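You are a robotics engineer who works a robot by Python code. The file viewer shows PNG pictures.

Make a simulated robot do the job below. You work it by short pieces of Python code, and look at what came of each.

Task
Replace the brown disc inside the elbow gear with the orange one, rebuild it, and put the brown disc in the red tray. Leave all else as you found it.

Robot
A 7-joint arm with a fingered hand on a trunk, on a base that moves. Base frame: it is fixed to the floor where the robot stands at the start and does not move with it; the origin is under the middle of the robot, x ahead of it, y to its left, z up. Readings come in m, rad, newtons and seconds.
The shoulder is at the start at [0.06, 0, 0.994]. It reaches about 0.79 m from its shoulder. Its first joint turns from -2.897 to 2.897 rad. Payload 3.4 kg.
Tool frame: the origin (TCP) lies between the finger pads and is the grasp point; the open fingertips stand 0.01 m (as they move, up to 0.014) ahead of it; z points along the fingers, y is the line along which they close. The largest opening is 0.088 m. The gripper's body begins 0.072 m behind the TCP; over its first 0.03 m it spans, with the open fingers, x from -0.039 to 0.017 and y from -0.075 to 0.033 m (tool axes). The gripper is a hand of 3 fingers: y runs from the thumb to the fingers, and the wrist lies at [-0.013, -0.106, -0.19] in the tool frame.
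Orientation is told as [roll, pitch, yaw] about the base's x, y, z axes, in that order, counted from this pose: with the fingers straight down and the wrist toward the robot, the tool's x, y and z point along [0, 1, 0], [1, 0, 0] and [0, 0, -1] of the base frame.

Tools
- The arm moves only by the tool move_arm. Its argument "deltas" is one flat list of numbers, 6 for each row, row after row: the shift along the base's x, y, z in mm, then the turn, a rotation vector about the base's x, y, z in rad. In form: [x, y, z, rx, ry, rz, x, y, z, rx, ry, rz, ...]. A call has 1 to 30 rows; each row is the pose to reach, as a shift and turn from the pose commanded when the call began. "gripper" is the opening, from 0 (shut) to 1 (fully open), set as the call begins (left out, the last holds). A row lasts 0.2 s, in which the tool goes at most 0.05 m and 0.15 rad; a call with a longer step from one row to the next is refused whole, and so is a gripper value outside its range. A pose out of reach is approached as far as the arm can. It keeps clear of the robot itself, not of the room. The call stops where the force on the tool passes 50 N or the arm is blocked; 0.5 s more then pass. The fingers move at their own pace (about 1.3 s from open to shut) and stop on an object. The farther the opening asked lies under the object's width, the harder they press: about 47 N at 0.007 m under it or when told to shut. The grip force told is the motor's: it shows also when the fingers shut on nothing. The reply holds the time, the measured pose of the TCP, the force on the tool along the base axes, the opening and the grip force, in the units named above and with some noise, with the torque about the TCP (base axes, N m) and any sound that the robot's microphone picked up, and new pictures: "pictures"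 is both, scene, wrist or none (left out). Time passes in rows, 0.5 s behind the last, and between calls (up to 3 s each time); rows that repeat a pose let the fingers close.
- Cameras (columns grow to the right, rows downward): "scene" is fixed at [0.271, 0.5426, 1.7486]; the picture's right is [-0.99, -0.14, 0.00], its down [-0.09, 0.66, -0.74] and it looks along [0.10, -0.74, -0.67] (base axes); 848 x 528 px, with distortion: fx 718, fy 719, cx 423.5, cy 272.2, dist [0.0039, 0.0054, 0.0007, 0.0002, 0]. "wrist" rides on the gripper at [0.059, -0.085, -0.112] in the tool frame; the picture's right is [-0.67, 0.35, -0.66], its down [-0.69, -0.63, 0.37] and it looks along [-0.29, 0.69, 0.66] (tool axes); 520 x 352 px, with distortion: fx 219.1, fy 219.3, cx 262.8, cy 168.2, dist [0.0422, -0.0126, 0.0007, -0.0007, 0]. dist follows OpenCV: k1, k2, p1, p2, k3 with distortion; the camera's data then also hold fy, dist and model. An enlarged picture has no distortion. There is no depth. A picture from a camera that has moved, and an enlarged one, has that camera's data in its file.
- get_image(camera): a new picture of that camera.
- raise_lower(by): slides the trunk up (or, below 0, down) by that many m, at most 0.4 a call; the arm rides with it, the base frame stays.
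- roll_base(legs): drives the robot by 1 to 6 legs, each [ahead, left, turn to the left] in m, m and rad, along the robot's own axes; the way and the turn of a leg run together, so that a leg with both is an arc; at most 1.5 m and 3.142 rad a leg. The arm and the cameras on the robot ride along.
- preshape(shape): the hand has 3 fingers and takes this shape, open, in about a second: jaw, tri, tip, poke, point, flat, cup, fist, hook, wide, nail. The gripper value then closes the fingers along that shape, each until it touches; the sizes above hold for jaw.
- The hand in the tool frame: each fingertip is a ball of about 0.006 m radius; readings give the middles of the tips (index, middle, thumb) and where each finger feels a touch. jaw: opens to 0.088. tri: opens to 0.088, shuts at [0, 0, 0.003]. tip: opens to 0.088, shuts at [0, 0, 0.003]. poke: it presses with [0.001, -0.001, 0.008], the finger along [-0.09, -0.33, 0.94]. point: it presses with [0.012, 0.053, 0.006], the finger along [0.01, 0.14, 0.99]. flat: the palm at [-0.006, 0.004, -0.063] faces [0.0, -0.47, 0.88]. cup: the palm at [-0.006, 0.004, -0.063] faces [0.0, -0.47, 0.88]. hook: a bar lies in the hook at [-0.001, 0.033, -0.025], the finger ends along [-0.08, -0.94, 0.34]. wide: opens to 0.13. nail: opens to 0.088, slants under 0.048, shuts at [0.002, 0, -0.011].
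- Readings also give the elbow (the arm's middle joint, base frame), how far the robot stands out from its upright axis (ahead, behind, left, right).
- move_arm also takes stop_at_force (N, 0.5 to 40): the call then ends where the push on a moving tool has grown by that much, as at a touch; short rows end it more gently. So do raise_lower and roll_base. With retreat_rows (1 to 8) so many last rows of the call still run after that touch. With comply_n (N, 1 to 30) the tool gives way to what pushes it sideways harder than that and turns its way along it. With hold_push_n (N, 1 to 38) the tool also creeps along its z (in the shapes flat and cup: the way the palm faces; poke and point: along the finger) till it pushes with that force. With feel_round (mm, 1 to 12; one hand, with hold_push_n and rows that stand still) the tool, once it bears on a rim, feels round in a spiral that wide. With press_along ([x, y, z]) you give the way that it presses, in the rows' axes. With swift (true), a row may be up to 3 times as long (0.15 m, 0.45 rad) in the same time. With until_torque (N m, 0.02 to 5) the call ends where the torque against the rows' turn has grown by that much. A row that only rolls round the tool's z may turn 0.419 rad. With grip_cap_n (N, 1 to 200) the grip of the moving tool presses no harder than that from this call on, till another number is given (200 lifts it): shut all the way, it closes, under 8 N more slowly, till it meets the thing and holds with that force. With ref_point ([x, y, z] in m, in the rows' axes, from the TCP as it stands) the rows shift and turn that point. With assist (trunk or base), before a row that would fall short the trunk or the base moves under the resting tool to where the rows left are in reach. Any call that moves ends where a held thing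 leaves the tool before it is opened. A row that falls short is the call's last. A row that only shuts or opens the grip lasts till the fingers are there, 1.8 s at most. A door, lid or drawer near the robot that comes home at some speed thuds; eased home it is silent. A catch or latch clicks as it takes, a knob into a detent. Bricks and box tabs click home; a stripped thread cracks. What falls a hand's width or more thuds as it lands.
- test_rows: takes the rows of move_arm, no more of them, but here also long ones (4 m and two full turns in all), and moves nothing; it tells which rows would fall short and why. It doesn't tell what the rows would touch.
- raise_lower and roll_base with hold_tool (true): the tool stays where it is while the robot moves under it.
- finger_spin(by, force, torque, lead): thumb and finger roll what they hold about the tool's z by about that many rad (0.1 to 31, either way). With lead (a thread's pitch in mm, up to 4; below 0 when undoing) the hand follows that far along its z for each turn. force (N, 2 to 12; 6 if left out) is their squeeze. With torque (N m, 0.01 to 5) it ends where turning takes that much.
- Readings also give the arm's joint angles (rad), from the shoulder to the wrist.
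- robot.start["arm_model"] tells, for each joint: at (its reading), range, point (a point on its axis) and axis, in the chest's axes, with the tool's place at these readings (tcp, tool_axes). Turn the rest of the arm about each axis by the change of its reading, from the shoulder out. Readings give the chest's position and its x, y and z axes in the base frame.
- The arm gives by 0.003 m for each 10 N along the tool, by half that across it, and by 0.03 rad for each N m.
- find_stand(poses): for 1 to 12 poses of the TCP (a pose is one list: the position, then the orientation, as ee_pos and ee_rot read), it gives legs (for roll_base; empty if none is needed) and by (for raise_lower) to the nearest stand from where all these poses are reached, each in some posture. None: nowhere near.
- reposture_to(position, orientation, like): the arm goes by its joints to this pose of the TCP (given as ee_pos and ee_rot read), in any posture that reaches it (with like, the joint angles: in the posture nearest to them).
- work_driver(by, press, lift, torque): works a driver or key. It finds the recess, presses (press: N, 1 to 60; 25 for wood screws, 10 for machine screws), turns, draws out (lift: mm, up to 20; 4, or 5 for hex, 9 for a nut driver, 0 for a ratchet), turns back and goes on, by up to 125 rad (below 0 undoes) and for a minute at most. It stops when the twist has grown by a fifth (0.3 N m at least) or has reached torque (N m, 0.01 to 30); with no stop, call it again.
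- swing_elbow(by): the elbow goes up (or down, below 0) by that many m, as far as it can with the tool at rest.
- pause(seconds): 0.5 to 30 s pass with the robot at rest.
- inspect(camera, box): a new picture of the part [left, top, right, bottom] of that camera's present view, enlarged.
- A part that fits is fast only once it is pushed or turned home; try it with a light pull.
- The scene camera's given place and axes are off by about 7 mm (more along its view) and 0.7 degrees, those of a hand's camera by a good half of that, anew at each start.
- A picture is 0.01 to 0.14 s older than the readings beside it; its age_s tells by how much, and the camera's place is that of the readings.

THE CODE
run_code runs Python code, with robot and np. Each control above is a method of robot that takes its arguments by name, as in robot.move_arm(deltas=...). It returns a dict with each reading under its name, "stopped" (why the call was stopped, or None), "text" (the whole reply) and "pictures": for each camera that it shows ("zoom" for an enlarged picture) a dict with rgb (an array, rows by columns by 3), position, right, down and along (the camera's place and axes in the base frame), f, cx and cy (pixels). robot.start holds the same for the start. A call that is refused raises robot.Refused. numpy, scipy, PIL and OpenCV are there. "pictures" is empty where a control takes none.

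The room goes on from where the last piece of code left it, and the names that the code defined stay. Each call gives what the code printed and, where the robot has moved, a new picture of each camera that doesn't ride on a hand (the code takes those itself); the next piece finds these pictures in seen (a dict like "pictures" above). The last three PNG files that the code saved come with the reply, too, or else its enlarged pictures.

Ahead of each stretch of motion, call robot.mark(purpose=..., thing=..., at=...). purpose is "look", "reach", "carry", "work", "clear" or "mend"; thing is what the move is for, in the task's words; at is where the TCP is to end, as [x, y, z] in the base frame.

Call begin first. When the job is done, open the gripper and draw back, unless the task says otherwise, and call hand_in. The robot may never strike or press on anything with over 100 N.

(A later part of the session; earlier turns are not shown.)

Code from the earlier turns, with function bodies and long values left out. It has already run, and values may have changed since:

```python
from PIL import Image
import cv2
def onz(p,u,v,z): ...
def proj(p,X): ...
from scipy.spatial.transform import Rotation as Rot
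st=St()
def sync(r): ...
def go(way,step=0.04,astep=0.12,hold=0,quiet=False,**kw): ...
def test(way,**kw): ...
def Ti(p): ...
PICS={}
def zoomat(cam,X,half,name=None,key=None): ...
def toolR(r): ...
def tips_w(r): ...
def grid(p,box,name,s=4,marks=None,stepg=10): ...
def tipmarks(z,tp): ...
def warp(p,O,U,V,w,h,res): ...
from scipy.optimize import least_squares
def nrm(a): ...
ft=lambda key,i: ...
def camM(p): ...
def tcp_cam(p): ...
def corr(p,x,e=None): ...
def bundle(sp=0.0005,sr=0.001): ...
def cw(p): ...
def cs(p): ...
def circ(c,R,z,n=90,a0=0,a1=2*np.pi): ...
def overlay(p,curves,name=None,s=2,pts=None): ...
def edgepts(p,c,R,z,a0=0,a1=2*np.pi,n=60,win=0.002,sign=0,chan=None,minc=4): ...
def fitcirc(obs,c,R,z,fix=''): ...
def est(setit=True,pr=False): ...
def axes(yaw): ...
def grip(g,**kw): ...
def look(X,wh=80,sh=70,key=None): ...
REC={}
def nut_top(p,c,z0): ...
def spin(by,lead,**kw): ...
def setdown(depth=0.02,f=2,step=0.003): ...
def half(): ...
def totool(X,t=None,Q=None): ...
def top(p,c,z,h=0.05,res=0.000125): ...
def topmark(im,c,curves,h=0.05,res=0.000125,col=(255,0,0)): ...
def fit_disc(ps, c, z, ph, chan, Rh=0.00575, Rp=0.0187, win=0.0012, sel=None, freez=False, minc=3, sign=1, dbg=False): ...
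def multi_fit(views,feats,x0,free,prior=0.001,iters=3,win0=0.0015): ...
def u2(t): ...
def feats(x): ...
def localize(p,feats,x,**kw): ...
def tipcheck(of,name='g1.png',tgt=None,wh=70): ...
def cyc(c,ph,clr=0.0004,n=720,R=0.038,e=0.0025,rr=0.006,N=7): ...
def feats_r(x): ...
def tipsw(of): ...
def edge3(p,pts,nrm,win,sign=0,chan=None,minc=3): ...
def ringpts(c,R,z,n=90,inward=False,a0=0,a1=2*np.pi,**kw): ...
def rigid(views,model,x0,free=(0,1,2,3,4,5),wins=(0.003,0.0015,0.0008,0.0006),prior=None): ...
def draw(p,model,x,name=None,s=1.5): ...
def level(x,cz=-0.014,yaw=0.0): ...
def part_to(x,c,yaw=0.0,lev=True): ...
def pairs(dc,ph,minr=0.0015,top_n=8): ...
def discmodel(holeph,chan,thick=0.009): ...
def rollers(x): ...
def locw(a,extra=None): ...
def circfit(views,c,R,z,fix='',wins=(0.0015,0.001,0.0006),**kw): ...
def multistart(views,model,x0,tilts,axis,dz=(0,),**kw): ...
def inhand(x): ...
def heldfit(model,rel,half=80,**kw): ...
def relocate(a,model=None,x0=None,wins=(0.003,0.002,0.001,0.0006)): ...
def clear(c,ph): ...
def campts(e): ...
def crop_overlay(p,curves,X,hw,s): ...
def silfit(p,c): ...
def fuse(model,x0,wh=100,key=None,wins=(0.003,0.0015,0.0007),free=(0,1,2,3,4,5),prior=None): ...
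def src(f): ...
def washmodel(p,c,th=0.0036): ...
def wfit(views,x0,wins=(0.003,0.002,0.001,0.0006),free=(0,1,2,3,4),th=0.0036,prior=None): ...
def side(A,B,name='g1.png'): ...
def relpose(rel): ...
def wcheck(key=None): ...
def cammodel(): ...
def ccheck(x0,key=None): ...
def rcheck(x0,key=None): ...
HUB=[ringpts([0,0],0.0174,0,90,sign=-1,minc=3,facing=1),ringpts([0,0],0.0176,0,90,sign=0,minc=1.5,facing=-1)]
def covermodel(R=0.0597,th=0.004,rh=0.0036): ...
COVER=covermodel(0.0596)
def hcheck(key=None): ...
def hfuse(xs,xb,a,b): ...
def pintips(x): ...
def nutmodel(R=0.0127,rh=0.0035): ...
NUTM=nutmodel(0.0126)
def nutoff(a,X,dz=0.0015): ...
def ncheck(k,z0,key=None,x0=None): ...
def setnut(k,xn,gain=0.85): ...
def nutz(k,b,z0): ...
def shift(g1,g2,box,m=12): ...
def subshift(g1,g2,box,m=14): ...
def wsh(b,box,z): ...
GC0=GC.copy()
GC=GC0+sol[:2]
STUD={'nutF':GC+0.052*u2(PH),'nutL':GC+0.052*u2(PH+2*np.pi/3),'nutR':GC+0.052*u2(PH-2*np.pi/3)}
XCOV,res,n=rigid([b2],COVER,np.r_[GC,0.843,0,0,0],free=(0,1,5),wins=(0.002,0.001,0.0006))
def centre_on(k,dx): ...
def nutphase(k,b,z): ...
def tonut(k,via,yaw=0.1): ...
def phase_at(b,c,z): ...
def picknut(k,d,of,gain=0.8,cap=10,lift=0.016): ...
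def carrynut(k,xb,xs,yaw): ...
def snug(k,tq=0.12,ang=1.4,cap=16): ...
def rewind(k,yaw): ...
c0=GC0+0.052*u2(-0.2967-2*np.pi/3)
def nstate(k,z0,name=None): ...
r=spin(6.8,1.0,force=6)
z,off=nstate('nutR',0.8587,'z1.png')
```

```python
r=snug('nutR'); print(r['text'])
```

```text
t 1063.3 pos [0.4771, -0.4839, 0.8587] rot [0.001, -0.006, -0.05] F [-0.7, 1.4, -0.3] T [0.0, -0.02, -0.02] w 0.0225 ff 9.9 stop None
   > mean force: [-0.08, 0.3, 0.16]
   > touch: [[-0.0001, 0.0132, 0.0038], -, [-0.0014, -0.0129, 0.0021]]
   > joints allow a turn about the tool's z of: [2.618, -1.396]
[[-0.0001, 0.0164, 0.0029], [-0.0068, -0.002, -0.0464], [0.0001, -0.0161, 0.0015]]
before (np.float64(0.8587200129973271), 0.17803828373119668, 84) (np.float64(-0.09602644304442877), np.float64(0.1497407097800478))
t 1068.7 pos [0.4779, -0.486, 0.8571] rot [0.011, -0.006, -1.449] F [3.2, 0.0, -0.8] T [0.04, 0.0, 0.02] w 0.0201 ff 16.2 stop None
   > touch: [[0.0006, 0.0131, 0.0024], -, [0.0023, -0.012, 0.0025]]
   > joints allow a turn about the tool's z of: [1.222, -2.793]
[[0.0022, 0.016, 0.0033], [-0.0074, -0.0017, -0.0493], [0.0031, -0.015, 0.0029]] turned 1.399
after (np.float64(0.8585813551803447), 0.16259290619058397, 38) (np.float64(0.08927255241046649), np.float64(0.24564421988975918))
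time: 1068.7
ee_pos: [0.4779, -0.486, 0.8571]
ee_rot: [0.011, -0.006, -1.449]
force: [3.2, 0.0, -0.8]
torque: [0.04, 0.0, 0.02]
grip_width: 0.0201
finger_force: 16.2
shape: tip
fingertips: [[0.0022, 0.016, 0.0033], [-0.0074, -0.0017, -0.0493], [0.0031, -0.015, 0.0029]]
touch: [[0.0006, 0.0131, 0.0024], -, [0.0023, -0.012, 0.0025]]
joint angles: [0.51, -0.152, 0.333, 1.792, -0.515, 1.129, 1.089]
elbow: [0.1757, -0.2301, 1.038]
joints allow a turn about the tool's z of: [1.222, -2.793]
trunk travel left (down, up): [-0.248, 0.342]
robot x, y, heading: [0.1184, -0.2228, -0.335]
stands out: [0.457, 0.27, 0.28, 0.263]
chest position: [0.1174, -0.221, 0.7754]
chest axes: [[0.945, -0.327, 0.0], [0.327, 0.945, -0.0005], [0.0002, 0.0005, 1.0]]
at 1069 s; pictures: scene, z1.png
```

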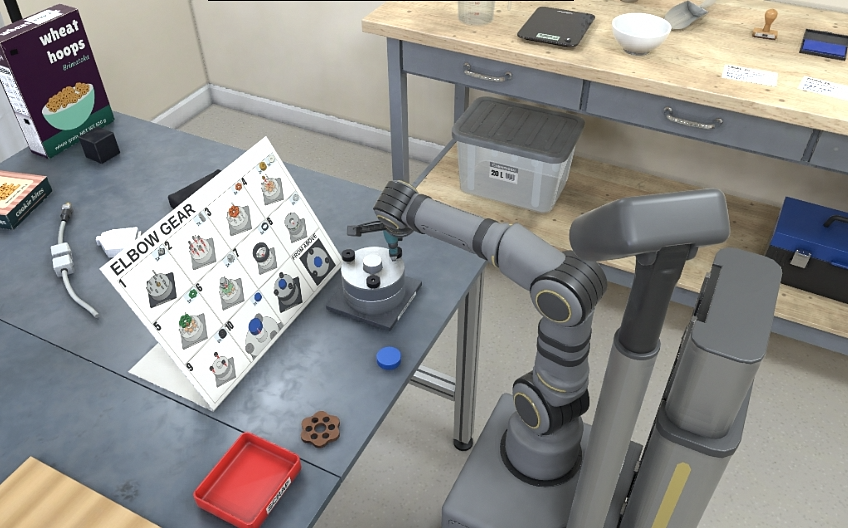

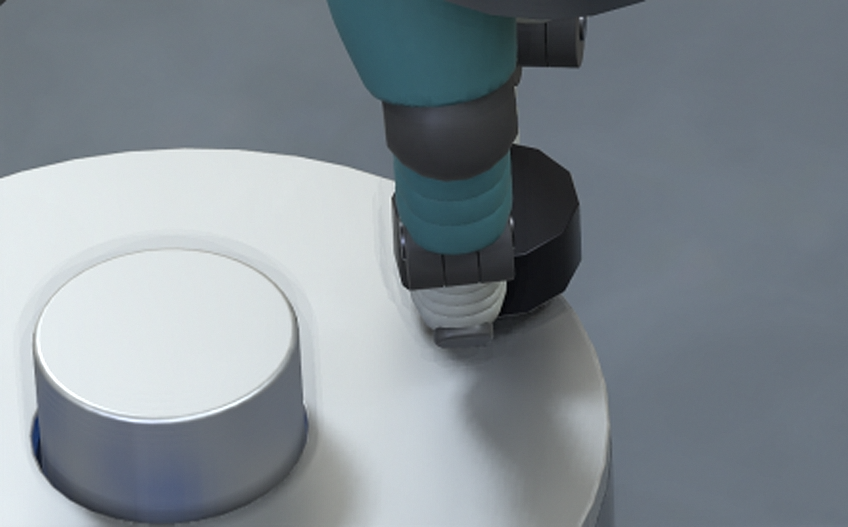

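```python
z,off=rewind('nutR',-0.05)
b=cs(zoomat('scene',[*STUD['nutR'],0.857],30,'z1.png'))
for k in STUD:
    b=cs(zoomat('scene',[*STUD[k],0.857],30)); print(k,nutz(k,b,0.8587),nutphase(k,b,0.8587))
```

```text
[0.5, -0.3, -0.1] None
  nut top 0.8586 (res 0.14 n 85) phase 0.092  TCP-nut [ 0.4 -0.4 -1.5] tilt [ 0.005  0.002 -0.047]
nutF (np.float64(0.858699750553825), 0.15884088423978593, 81) (np.float64(-0.12509749181728327), np.float64(0.17267468676683875))
nutL (np.float64(0.8588042487811023), 0.13804731744782028, 91) (np.float64(0.0975617265900642), np.float64(0.16784789474862025))
nutR (np.float64(0.8585595058201074), 0.14342929636937396, 84) (np.float64(0.09504435830272824), np.float64(0.175127907217991))
at 1073 s; pictures: scene, z1.png
```

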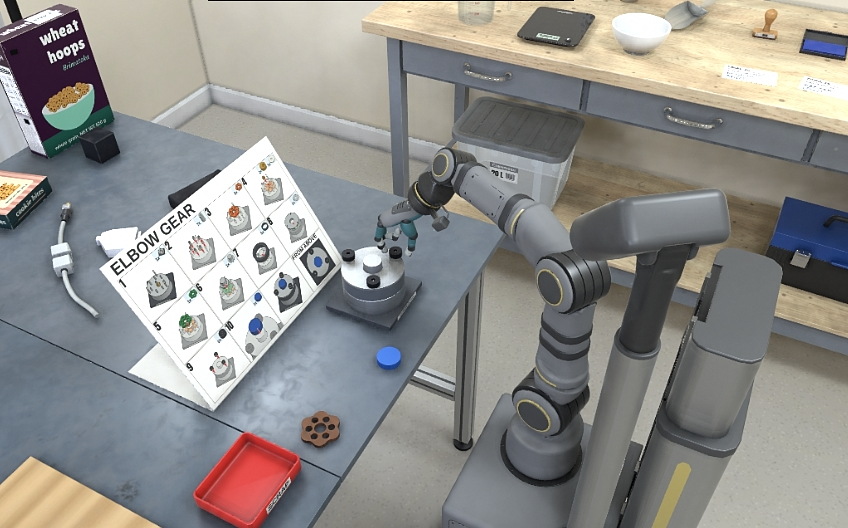

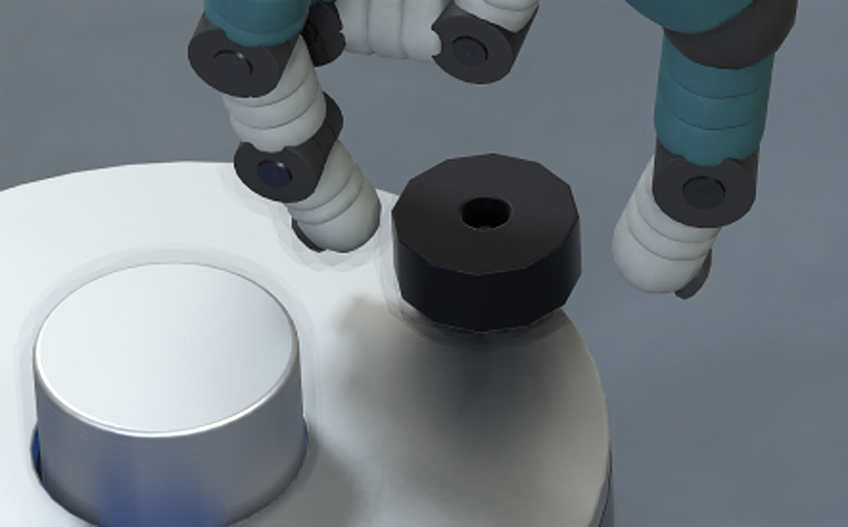

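```python
r=snug('nutR'); print(r['stopped'])
```

```text
t 1074.4 pos [0.4763, -0.4849, 0.858] rot [0.005, 0.0, -0.047] F [3.4, 0.2, -0.3] T [-0.01, 0.01, 0.04] w 0.0177 ff 16.3 stop None
   > mean force: [1.51, -0.4, -0.06]
   > touch: [[-0.0001, 0.0134, 0.0038], -, [-0.0016, -0.0118, 0.0027]]
   > joints allow a turn about the tool's z of: [2.618, -1.396]
[[-0.0003, 0.0158, 0.0042], [-0.0061, -0.0033, -0.0445], [-0.0009, -0.0158, 0.0017]]
before (np.float64(0.858495963047224), 0.16211741938254587, 83) (np.float64(0.16374329287677666), np.float64(0.1896250437033566))
t 1081.0 pos [0.4781, -0.4871, 0.8586] rot [0.004, -0.004, -1.191] F [1.5, 0.7, 0.0] T [0.0, 0.01, 0.15] w 0.0172 ff 15.9 stop stopped in row 21: the torque grew by the amount asked; the commanded pose is now the measured one
   > touch: [[-0.0008, 0.0129, 0.0039], -, [-0.0007, -0.0112, 0.0015]]
   > joints allow a turn about the tool's z of: [1.396, -2.443]
   > stopped in row 21: the torque grew by the amount asked; the commanded pose is now the measured one
[[-0.0005, 0.0163, 0.0043], [-0.0069, -0.0022, -0.0492], [-0.0004, -0.0161, 0.0013]] turned 1.1440000000000001
after (np.float64(0.8591450609787731), 0.175642949035687, 26) (np.float64(0.06131154509601645), np.float64(0.08408707451610205))
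stopped in row 21: the torque grew by the amount asked; the commanded pose is now the measured one
at 1081 s; pictures: scene, z1.png
```

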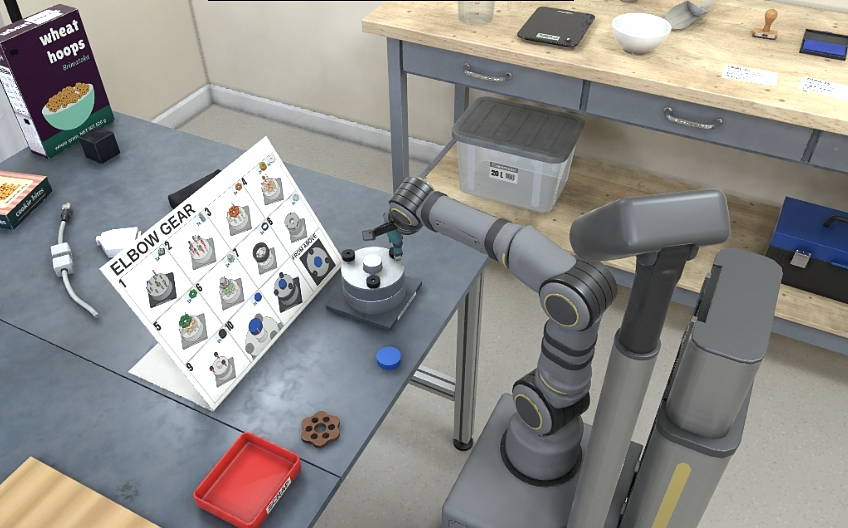

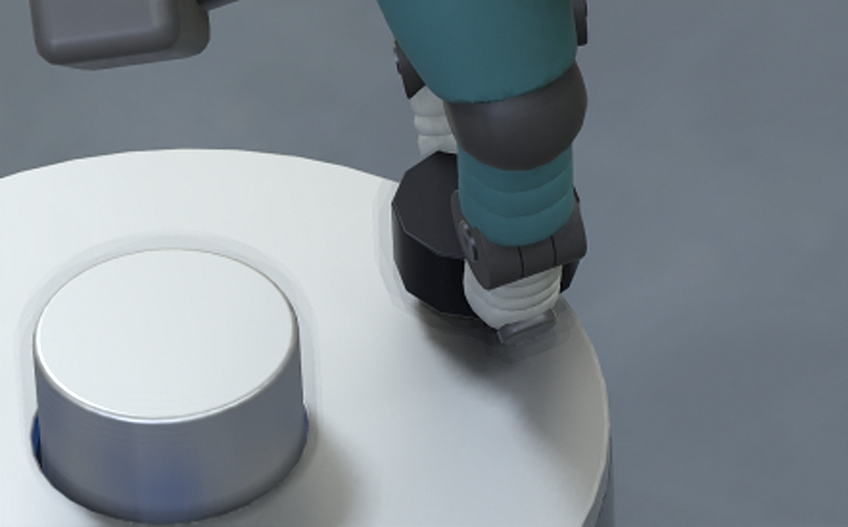

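```python
y0=st.r['ee_rot'][2]
r=go([(st.p,Rot.from_rotvec([0,0,-0.15])*st.R)],astep=0.04,until_torque=0.08,stop_at_force=5); print(y0-r['ee_rot'][2], r['fingertips'])
print(REC['cap_put']); print([k for k in PICS if 'cap' in k]); print([k for k in REC])
a,b=look(np.r_[GC,0.855],110,60)
```

```text
t 1082.3 pos [0.4786, -0.4869, 0.8585] rot [0.008, -0.006, -1.337] F [0.6, -1.9, -0.4] T [0.01, -0.03, 0.17] w 0.0179 ff 15.8 stop None
   > touch: [[-0.0001, 0.0122, 0.0042], -, [-0.0015, -0.0119, 0.0024]]
   > joints allow a turn about the tool's z of: [1.396, -2.618]
0.1459999999999999 [[-0.0005, 0.0163, 0.0043], [-0.0069, -0.0022, -0.0492], [-0.001, -0.0159, 0.0016]]
(array([ 0.4636, -0.2951,  0.7711]), Rotation.from_matrix(array([[ 0.7025,  0.7116, -0.0018],
                            [-0.7116,  0.7025,  0.0055],
                            [ 0.0052, -0.0026,  1.    ]])))
['cap_grip', 'cap_up', 'cap_pre', 'cap_down', 'R_cap']
['cap_pick', 'cap_put', 'nutL_put', 'nutF_put', 'nutR_put', 'hub_pick', 'hub_put', 'ring_pick', 'ring_put', 'green_pick', 'green_put', 'cam_pick', 'cam_put', 'brown_pick', 'brown_put']
at 1082 s; pictures: scene, look.png
```

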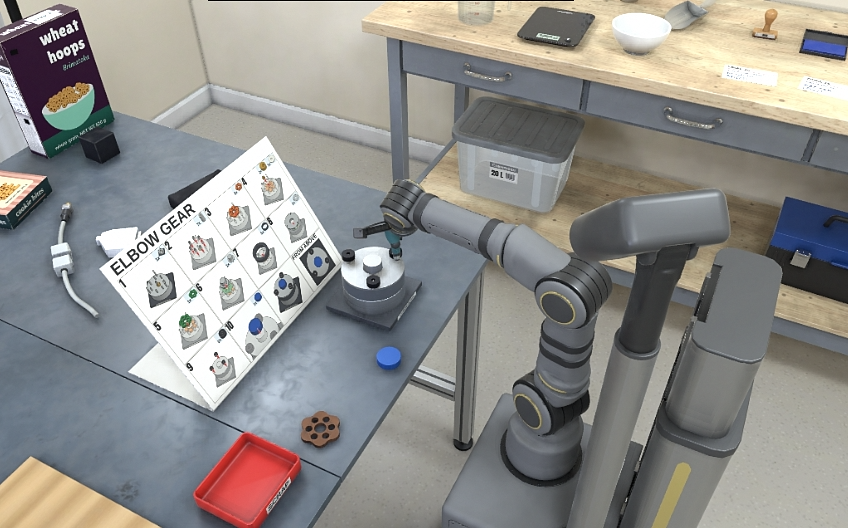

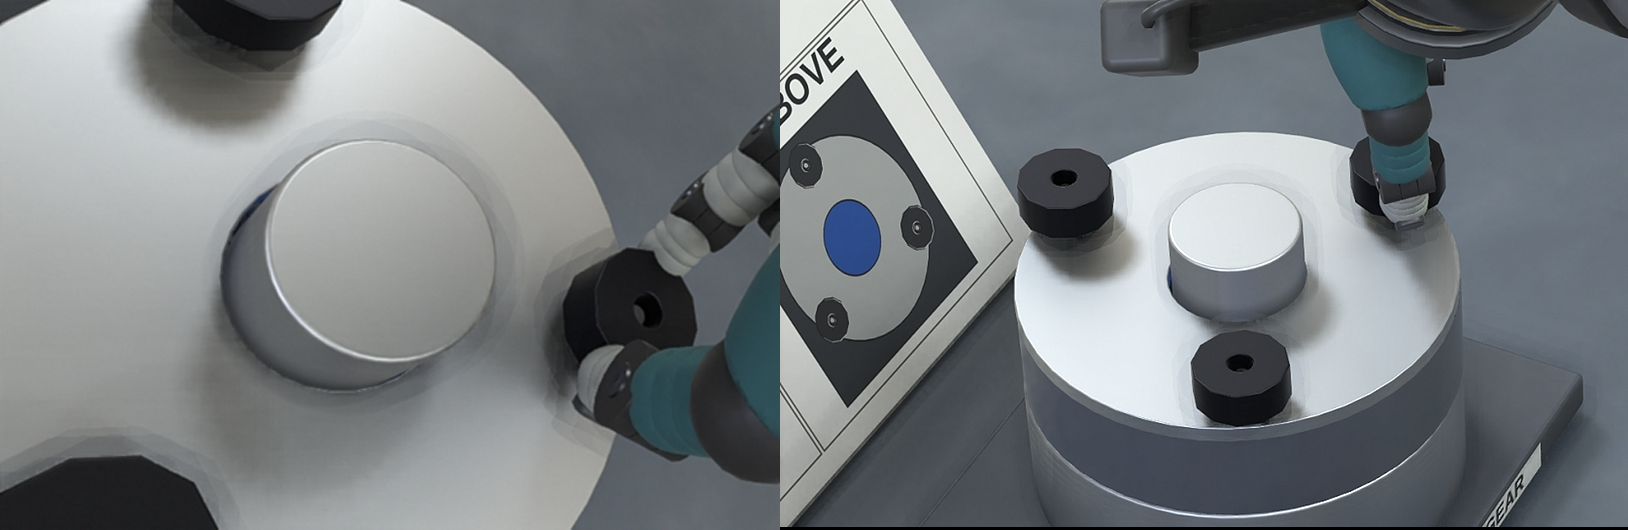

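```python
print(REC['cap_pick'][0],REC['cap_pick'][1].as_euler('xyz'))
ims=[]
for k in ['cap_grip','cap_up','cap_pre','cap_down']:
    v=PICS[k]; print(k,type(v),len(v))
    if isinstance(v,tuple):
        for u in v:
            if isinstance(u,dict) and 'rgb' in u: ims.append(cv2.resize(u['rgb'],(560,360)))
            elif isinstance(u,dict): print({kk:u[kk] for kk in ('ee_pos','ee_rot','grip_width','finger_force','fingertips','force') if kk in u}, u.get('touch'))
print(len(ims))
while len(ims)%2: ims.append(np.zeros_like(ims[0]))
Image.fromarray(np.vstack([np.hstack(ims[i:i+2]) for i in range(0,len(ims),2)])).save('old.png')
b=cs(zoomat('scene',[0.463,-0.296,0.768],30,'z1.png'))
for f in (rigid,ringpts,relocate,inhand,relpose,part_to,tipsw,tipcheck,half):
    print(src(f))
```

```text
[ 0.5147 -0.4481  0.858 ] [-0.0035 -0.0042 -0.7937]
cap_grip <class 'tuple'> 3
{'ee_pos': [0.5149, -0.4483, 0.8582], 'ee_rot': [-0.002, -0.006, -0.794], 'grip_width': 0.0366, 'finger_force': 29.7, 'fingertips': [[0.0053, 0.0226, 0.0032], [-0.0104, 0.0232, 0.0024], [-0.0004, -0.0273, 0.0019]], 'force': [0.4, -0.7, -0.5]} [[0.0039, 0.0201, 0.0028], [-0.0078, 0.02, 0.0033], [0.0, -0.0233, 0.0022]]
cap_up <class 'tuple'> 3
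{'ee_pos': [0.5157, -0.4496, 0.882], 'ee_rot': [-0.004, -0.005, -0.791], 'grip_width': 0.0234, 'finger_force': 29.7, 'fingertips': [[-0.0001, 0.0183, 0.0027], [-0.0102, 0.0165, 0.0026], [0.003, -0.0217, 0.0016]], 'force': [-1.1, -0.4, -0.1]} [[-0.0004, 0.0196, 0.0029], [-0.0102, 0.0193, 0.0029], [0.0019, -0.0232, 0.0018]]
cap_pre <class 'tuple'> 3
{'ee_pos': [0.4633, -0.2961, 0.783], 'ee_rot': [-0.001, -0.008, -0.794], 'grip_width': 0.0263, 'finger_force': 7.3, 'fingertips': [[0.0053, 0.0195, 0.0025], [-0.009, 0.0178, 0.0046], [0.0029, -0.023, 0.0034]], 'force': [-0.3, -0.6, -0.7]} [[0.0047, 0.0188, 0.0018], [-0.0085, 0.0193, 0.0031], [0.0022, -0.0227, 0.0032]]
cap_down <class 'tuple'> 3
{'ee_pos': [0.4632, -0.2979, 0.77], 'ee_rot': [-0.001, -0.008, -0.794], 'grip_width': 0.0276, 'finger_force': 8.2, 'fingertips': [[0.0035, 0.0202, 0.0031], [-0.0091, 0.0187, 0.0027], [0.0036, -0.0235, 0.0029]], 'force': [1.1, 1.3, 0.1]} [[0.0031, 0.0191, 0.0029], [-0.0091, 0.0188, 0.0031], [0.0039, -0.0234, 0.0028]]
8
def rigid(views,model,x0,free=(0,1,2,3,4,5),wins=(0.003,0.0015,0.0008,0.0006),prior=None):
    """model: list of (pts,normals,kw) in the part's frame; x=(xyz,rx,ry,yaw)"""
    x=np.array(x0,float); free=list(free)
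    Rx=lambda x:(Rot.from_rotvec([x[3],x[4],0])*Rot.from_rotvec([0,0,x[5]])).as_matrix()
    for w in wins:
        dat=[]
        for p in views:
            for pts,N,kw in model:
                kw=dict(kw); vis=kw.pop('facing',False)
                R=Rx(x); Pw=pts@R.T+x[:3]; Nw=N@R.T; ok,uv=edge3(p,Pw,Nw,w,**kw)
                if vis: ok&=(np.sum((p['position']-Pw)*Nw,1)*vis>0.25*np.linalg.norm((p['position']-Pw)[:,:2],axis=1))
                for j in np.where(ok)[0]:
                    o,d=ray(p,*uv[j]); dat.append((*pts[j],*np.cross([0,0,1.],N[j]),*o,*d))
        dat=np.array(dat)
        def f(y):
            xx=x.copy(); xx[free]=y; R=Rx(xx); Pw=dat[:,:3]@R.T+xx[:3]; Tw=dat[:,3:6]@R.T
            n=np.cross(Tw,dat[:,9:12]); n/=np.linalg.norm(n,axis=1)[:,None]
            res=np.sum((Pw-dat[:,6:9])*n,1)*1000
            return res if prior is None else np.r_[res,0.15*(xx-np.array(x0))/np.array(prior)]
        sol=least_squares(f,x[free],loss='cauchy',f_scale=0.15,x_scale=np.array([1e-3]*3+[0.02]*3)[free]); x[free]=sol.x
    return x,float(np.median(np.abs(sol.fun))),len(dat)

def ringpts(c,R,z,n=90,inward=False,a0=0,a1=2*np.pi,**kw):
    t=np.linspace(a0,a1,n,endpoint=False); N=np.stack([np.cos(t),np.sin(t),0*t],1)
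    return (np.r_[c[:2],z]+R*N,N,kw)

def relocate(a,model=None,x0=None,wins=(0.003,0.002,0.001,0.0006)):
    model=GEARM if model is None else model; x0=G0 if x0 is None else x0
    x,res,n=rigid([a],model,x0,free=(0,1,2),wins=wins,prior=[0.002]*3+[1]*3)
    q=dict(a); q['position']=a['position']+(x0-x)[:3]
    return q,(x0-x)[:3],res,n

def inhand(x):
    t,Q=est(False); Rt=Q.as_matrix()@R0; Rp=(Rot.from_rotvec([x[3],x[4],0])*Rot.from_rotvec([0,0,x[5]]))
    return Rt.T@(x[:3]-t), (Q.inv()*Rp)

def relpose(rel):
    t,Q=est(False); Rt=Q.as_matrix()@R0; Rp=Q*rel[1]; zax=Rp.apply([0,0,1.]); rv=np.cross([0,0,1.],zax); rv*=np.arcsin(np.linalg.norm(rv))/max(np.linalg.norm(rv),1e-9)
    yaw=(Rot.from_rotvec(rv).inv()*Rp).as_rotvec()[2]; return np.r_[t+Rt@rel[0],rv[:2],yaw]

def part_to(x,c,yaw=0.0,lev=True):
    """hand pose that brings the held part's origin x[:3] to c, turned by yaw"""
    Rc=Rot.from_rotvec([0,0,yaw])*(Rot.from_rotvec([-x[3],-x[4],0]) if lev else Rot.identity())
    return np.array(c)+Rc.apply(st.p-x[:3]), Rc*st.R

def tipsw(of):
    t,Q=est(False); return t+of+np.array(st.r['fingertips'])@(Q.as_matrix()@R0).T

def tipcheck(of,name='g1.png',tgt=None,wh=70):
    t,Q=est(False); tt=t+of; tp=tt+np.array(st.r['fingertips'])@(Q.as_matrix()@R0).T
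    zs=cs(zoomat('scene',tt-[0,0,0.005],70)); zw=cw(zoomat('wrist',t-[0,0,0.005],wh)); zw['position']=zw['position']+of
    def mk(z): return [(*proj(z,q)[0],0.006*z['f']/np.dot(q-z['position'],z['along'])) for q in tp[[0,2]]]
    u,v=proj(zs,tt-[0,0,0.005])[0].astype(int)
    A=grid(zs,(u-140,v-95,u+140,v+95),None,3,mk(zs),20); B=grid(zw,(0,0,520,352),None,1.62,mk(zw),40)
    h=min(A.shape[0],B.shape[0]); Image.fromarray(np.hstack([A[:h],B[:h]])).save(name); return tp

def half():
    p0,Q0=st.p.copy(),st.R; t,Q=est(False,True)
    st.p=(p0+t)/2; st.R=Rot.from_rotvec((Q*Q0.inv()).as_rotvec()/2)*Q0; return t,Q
at 1082 s; pictures: old.png, z1.png
```

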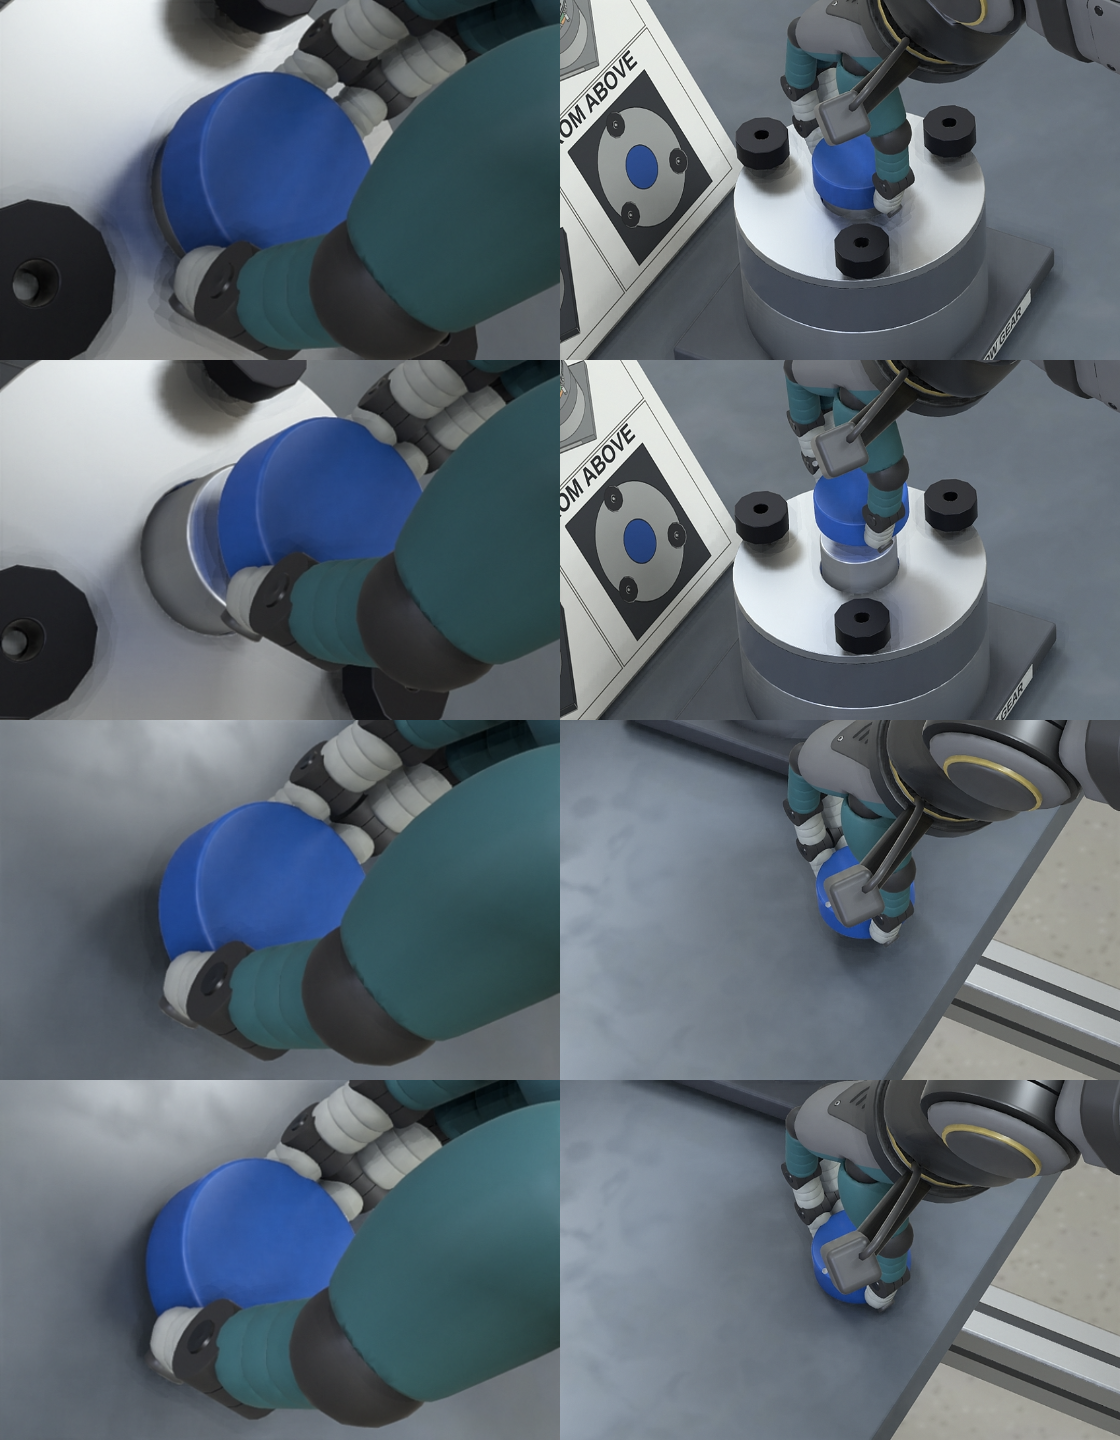

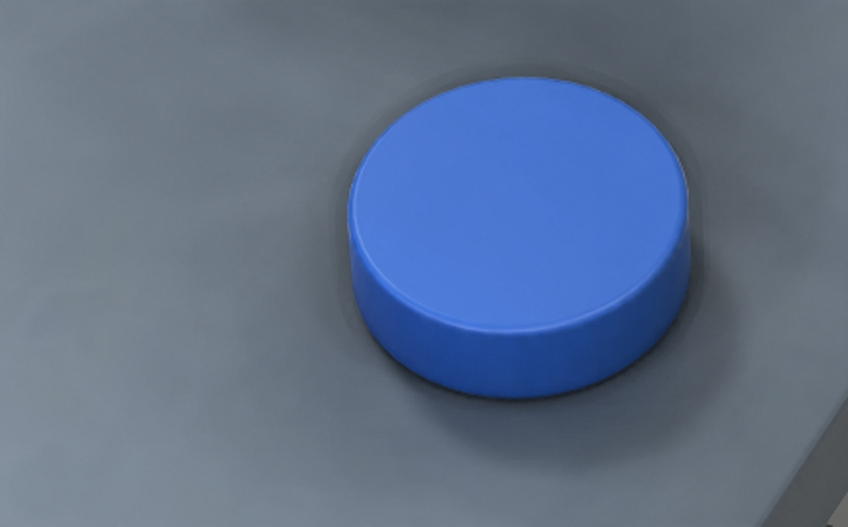

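```python
v=PICS['R_cap']; print(type(v), v.keys() if isinstance(v,dict) else len(v))
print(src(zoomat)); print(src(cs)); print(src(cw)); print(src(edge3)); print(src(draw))
old=v if isinstance(v,dict) else v[1]
Image.fromarray(old['rgb']).save('old.png')
print(onz(b,519,203,0.773))
print(onz(old,424,264,0.773))
```

```text
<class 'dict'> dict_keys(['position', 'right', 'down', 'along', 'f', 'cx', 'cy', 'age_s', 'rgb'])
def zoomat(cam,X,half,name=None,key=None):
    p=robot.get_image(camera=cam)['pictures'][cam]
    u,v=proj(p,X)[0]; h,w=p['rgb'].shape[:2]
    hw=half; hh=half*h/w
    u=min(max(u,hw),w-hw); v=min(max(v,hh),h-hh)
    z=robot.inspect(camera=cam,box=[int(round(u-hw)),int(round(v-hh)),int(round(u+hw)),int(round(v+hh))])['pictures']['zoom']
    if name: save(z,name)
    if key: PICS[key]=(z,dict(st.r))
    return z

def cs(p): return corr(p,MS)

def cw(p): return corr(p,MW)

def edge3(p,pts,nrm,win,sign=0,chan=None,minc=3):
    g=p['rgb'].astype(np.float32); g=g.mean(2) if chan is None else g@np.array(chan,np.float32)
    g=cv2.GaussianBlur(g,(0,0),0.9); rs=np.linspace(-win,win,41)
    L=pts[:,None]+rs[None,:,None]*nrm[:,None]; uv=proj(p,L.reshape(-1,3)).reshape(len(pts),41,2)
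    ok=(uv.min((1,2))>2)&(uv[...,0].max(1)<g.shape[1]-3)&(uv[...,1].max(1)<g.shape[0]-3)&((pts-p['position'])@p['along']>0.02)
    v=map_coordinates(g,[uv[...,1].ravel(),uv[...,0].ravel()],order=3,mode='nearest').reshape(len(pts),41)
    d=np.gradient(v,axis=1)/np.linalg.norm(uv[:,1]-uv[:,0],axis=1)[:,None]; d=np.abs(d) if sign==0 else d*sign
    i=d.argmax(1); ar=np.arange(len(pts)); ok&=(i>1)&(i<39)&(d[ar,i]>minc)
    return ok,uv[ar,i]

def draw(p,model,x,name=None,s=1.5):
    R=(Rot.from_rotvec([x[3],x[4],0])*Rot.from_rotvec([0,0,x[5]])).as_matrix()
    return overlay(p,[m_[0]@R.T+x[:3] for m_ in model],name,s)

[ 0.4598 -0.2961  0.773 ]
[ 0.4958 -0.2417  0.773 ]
at 1082 s; pictures: old.png
```

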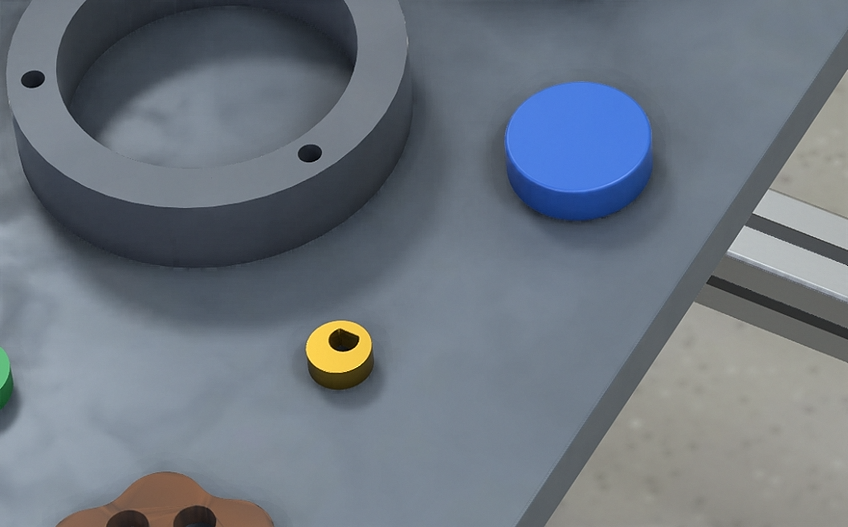

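```python
print(onz(old,579,137,0.773))
def capmodel(R=0.0212,h=0.013):
    ch=[-1,0,1.]
    return [ringpts([0,0],R-0.0003,0.0,90,chan=ch,sign=-1,minc=2,facing=-1), ringpts([0,0],R,-h+0.0003,90,chan=ch,sign=-1,minc=2,facing=1)]
for R in (0.0205,0.0208,0.0211,0.0214):
  for h in (0.012,0.013,0.014):
    x,res,n=rigid([b],capmodel(R,h),[0.4598,-0.2961,0.773,0,0,0],free=(0,1),wins=(0.003,0.0015,0.001))
    print(R,h,x[:3],round(res,3),n)
# original seated pictures
aw,bs,rr=PICS['cap_grip']
print(rr['ee_pos'])
print(HUB[0][0][:2], len(HUB), [ (np.round(np.linalg.norm(m[0][:,:2],axis=1).mean(),4), m[0][0,2], m[2]) for m in HUB])
print([ (np.round(np.linalg.norm(m[0][:,:2],axis=1).mean(),4), m[0][0,2], m[2]) for m in COVER], XCOV)
```

```text
[ 0.4596 -0.2956  0.773 ]
0.0205 0.012 [ 0.4604 -0.2977  0.773 ] 0.149 36
0.0205 0.013 [ 0.4584 -0.2967  0.773 ] 0.137 31
0.0205 0.014 [ 0.46   -0.2954  0.773 ] 0.129 36
0.0208 0.012 [ 0.4603 -0.2974  0.773 ] 0.123 38
0.0208 0.013 [ 0.4598 -0.2949  0.773 ] 0.123 37
0.0208 0.014 [ 0.46   -0.2957  0.773 ] 0.116 37
0.0211 0.012 [ 0.4603 -0.2971  0.773 ] 0.11 38
0.0211 0.013 [ 0.4598 -0.2953  0.773 ] 0.087 37
0.0211 0.014 [ 0.4594 -0.2968  0.773 ] 0.146 59
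0.0214 0.012 [ 0.4602 -0.2967  0.773 ] 0.083 40
0.0214 0.013 [ 0.4595 -0.2964  0.773 ] 0.262 61
0.0214 0.014 [ 0.4599 -0.2966  0.773 ] 0.112 75
[0.5149, -0.4483, 0.8582]
[[0.0174 0.     0.    ]
 [0.0174 0.0012 0.    ]] 2 [(np.float64(0.0174), np.float64(0.0), {'sign': -1, 'minc': 3, 'facing': 1}), (np.float64(0.0176), np.float64(0.0), {'sign': 0, 'minc': 1.5, 'facing': -1})]
[(np.float64(0.0596), np.float64(0.0), {'sign': -1, 'minc': 4, 'facing': -1}), (np.float64(0.0596), np.float64(0.0), {'sign': -1, 'minc': 4, 'facing': 1}), (np.float64(0.0521), np.float64(0.0), {'sign': 1, 'minc': 8}), (np.float64(0.0521), np.float64(0.0), {'sign': 1, 'minc': 8}), (np.float64(0.0521), np.float64(0.0), {'sign': 1, 'minc': 8})] [ 0.515  -0.449   0.843   0.      0.     -0.0016]
at 1082 s; pictures: none, as the robot has not moved
```

```python
def bluemask(p):
    I=p['rgb'].astype(float); s=(I[...,2]-I[...,0])/(I.sum(2)+1)
    return s
s=bluemask(b); print(s[200,519],s[370,519],s[100,100],s[410,519])
m=(cv2.GaussianBlur(s,(0,0),1)>0.17).astype(np.uint8)
cn=max(cv2.findContours(m,cv2.RETR_EXTERNAL,cv2.CHAIN_APPROX_NONE)[0],key=len)[:,0].astype(float)
from scipy.spatial import ConvexHull
def cyl_sil(p,c,R,zt,zb,e=0.0005):
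    t=np.linspace(0,2*np.pi,180,endpoint=False); U=np.stack([np.cos(t),np.sin(t),0*t],1)
    P=np.vstack([np.r_[c,zt]+(R-e)*U,np.r_[c,zt-e]+R*U,np.r_[c,zb]+(R-e)*U,np.r_[c,zb+e]+R*U]); uv=proj(p,P); H=ConvexHull(uv); return H.equations
def silres(p,cn,*a):
    E=cyl_sil(p,*a); return (cn@E[:,:2].T+E[:,2]).max(1)+0.5
sol=least_squares(lambda y:silres(b,cn,y[:2],y[2],0.760+y[3],0.760),[0.46,-0.296,0.0212,0.013],x_scale=1e-3,loss='cauchy',diff_step=1e-4)
print(sol.x,np.median(np.abs(sol.fun)))
CAP0=sol.x.copy()
Image.fromarray((np.clip(s*600,0,255)).astype(np.uint8)).save('z1.png')
```

```text
0.3341645885286783 0.46551724137931033 0.061170212765957445 0.11707317073170732
[ 0.4599 -0.2956  0.0219  0.0139] 0.28073915532468163
at 1082 s; pictures: z1.png
```

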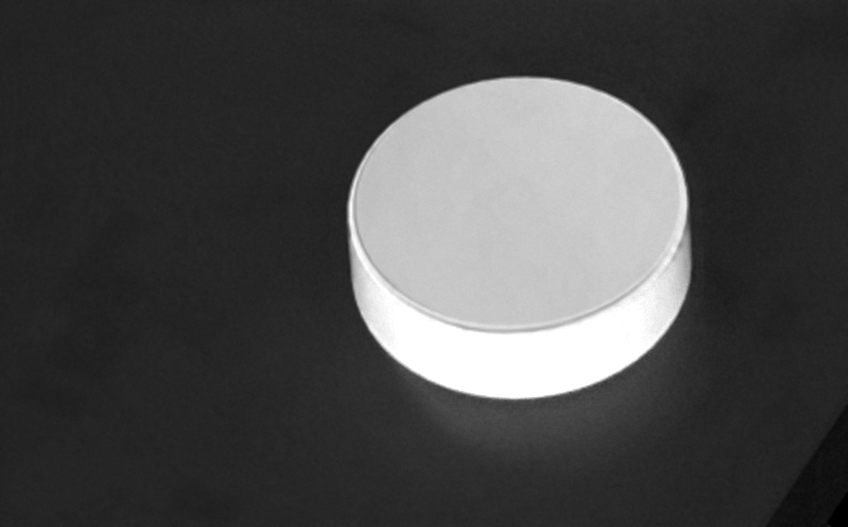

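```python
print(list(PICS.keys()))
print(type(robot.start['pictures']), robot.start['pictures'].keys())
aw,bs,rr=PICS['cap_grip']; Image.fromarray(bs['rgb']).save('old.png')
```

```text
['s_hand1', 'w_gear1', 'W2', 's_hand2', 'w_gear2', 's_gear', 'w_gear3', 's_hand3', 'W3', 'w_gear4', 's_hand4', 'W4', 'w_gear5', 's_hand5', 'W5', 'w_f5', 'w_t5', 'W0', 'W1', 'cap_grip', 'cap_up', 'cap_pre', 'cap_down', 'nutL_pre', 'nutL_at', 'nutL_1', 'nutL_2', 'nutL_3', 'nutL_4', 'nutF_pre', 'nutF_1', 'nutF_2', 'nutF_3', 'nutF_4', 'nutR_0', 'nutR_1', 'nutR_2', 'nutR_4', 's_cover', 'wide0', 'hub_pre', 'hub_grip', 'hub_up', 'hub_over', 's_open', 'hub_down', 'hub_free', 'open1', 's_hub', 'open2', 'open3', 'open4', 'green_grip', 'green_deep', 'ring_pre', 'ring_grip', 'ring_up1', 'ring_up2', 'ring_over', 'ring_down', 's_open2', 'green_pre', 'green_up', 'green_down', 's_open3', 'green_free', 'cam_pre', 's_green', 'cam_at', 'cam_grip', 'cam_up', 'cam_down', 'cam_free', 'brown_pre', 's_cam', 'brown_at', 'brown_grip', 'brown_up', 'brown_up2', 'brown_over', 'brown_free', 's_empty', 'W_before_drive', 'W_or0', 'or0', 'R_gear', 'R_ring', 'R_hub', 'R_nuts', 'R_cap', 'R_discs', 'or1', 'or_back', 'or_over', 'or_in1', 'or_in2', 'or_in3', 'or_free', 'wash_pre', 'wash_grip', 'wash_up', 'wash_over', 'wash_in', 'wash_free', 'cam2_pre', 'cam2_up', 'cam2_over', 'cam2_over2', 'cam2_in1', 'cam2_in2', 'green2_pre', 'green2_grip', 'green2_up', 'green2_over', 'green2_over2', 'green2_in1', 'green2_in2', 'green2_in3', 'green2_in4', 'green2_free', 'ring2_pre', 'ring2_grip', 'ring2_up', 'ring2_over', 'ring2_over2', 'ring2_in1', 'ring2_in2', 'ring2_in3', 'hub2_pre', 'hub2_up', 'hub2_over', 'hub2_in1', 'hub2_in2', 'hub2_in3', 'hub2_in4', 'hub2_in5', 'hub2_in6', 'hub2_in7', 'hub2_in8', 'nutL2_pre', 'nutL2_up', 'nutL2_over',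 'nutL2_on', 'nutL2_drift', 'nutF2_pre', 'nutF2_up', 'nutF3_pre', 'nutF2_over', 'nutF2_on', 'nutR2_pre', 'nutR2_up', 'nutR2_over', 'nutR2_on']
<class 'dict'> dict_keys(['scene', 'wrist'])
at 1082 s; pictures: old.png
```

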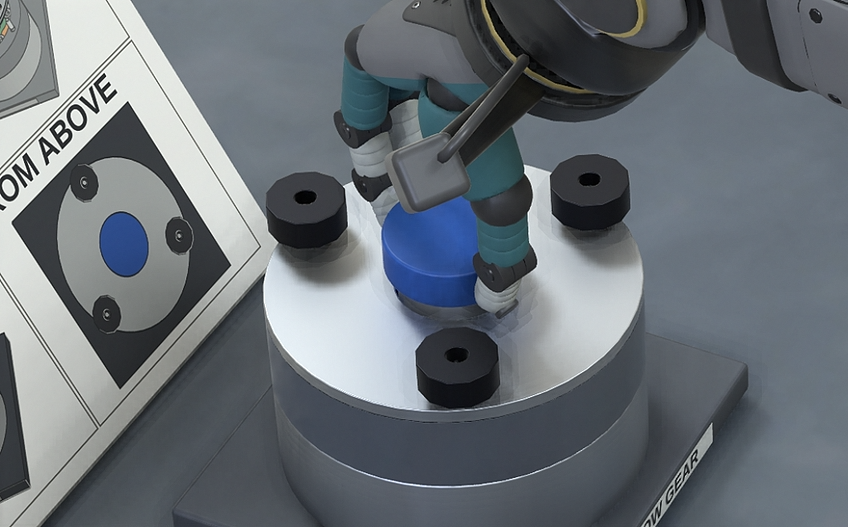

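```python
v=PICS['s_gear']; p0=v[0] if isinstance(v,tuple) else v
print(p0['position'], b['position'], robot.start['pictures']['scene']['position'])
p0c=cs(p0) if np.allclose(p0['position'],robot.start['pictures']['scene']['position'],atol=1e-4) else p0
Image.fromarray(p0['rgb']).save('old.png')
def capcont(p,c,thr=0.17):
    s=bluemask(p); m=(cv2.GaussianBlur(s,(0,0),1)>thr).astype(np.uint8)
    u,v=proj(p,c)[0]
    cs_=[k for k in cv2.findContours(m,cv2.RETR_EXTERNAL,cv2.CHAIN_APPROX_NONE)[0] if cv2.pointPolygonTest(k,(float(u),float(v)),False)>0]
    return cs_[0][:,0].astype(float)
cn0=capcont(p0c,[*GC0,0.86])
xc,res,n=rigid([p0c],COVER,np.r_[GC0,0.843,0,0,0],free=(0,1),wins=(0.003,0.002,0.001,0.0006)); print('cover',xc,res,n)
sol=least_squares(lambda y:silres(p0c,cn0,[y[0],xc[1]],CAP0[2],y[1],y[1]-CAP0[3]),[GC0[0],0.864],x_scale=1e-3,loss='cauchy',diff_step=1e-4)
print(sol.x,np.median(np.abs(sol.fun)))
```

```text
[0.271  0.5426 1.7486] [0.2728 0.5385 1.7454] [0.271  0.5426 1.7486]
cover [ 0.5142 -0.4475  0.843   0.      0.      0.    ] 0.09879377969368441 81
[0.5143 0.865 ] 0.5956679432053136
at 1082 s; pictures: old.png
```

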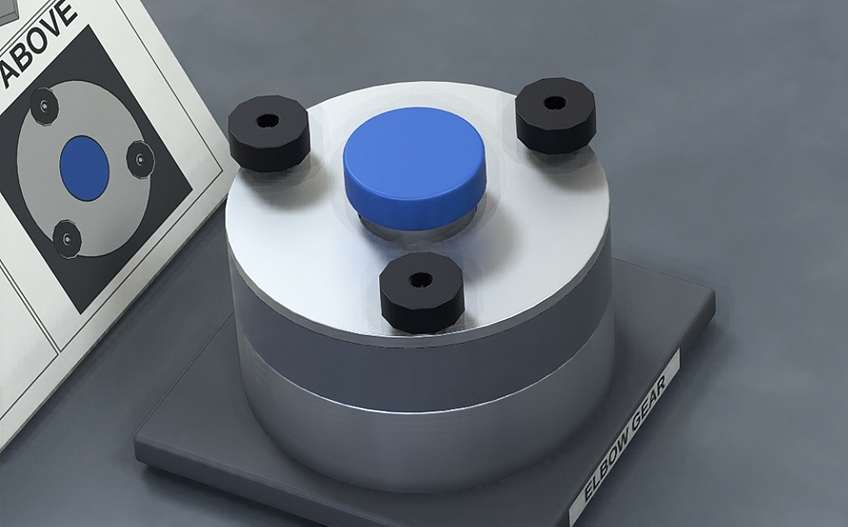

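```python
CAPC=CAP0[:2].copy()
robot.mark(purpose='clear',thing='thumb nut',at=[0.4775,-0.470,0.905])
sync(st.r); est(True,True)
r=go([(st.p,None)],gripper=0.38,quiet=True); print(r['force'],r.get('touch'),r['fingertips'])
r=go([(st.p+[0,0,0.025],None,0.0125),(np.array([0.475,-0.465,0.905]),[0,0,-1.15])]); print(r.get('touch'))
for k in STUD:
    bb=cs(zoomat('scene',[*STUD[k],0.857],30)); print(k,nutz(k,bb,0.8587),nutphase(k,bb,0.8587))
bb=cs(zoomat('scene',[*GC,0.84],70,'z1.png')); print(rigid([bb],COVER,XCOV,free=(0,1,5),wins=(0.003,0.002,0.001,0.0006)))
print(test([(np.r_[CAPC,0.80],[0,0,-0.8]),(np.r_[CAPC,0.771],[0,0,-0.8])]))
```

```text
est [ 0.4781 -0.4845  0.8596] [ 0.0071 -0.008  -1.3328] cmd-est [ 0.5153 -2.4086 -1.0635] read-est [ 0.5153 -2.4086 -1.0635]
[0.7, -0.7, 0.5] None [[0.0006, 0.0229, 0.0036], [-0.0066, -0.0029, -0.0409], [0.0001, -0.0236, 0.0022]]
t 1085.0 pos [0.4744, -0.4683, 0.9047] rot [-0.003, 0.002, -1.165] F [0.0, 0.0, 0.1] T [0.01, -0.01, 0.03] w 0.0341 ff 0.0 stop None
   > joints allow a turn about the tool's z of: [1.222, -2.269]
None
nutF (np.float64(0.8587271875091376), 0.16787736071094406, 84) (np.float64(-0.12180422653204459), np.float64(0.1772240502144028))
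nutL (np.float64(0.8588084345581688), 0.13569880537536716, 91) (np.float64(0.09790224482108922), np.float64(0.1697896104801703))
nutR (np.float64(0.858454803848932), 0.1538739121061672, 68) (np.float64(0.11124891341867961), np.float64(0.1328892788058041))
(array([ 0.515 , -0.4494,  0.843 ,  0.    ,  0.    ,  0.0552]), 0.11317748427652763, 91)
every row is in reach
fingertips at the last pose, as now bent (base frame): [[0.475, -0.314, 0.766], [0.452, -0.3, 0.81], [0.442, -0.28, 0.768]]
None
at 1085 s; pictures: scene, z1.png
```

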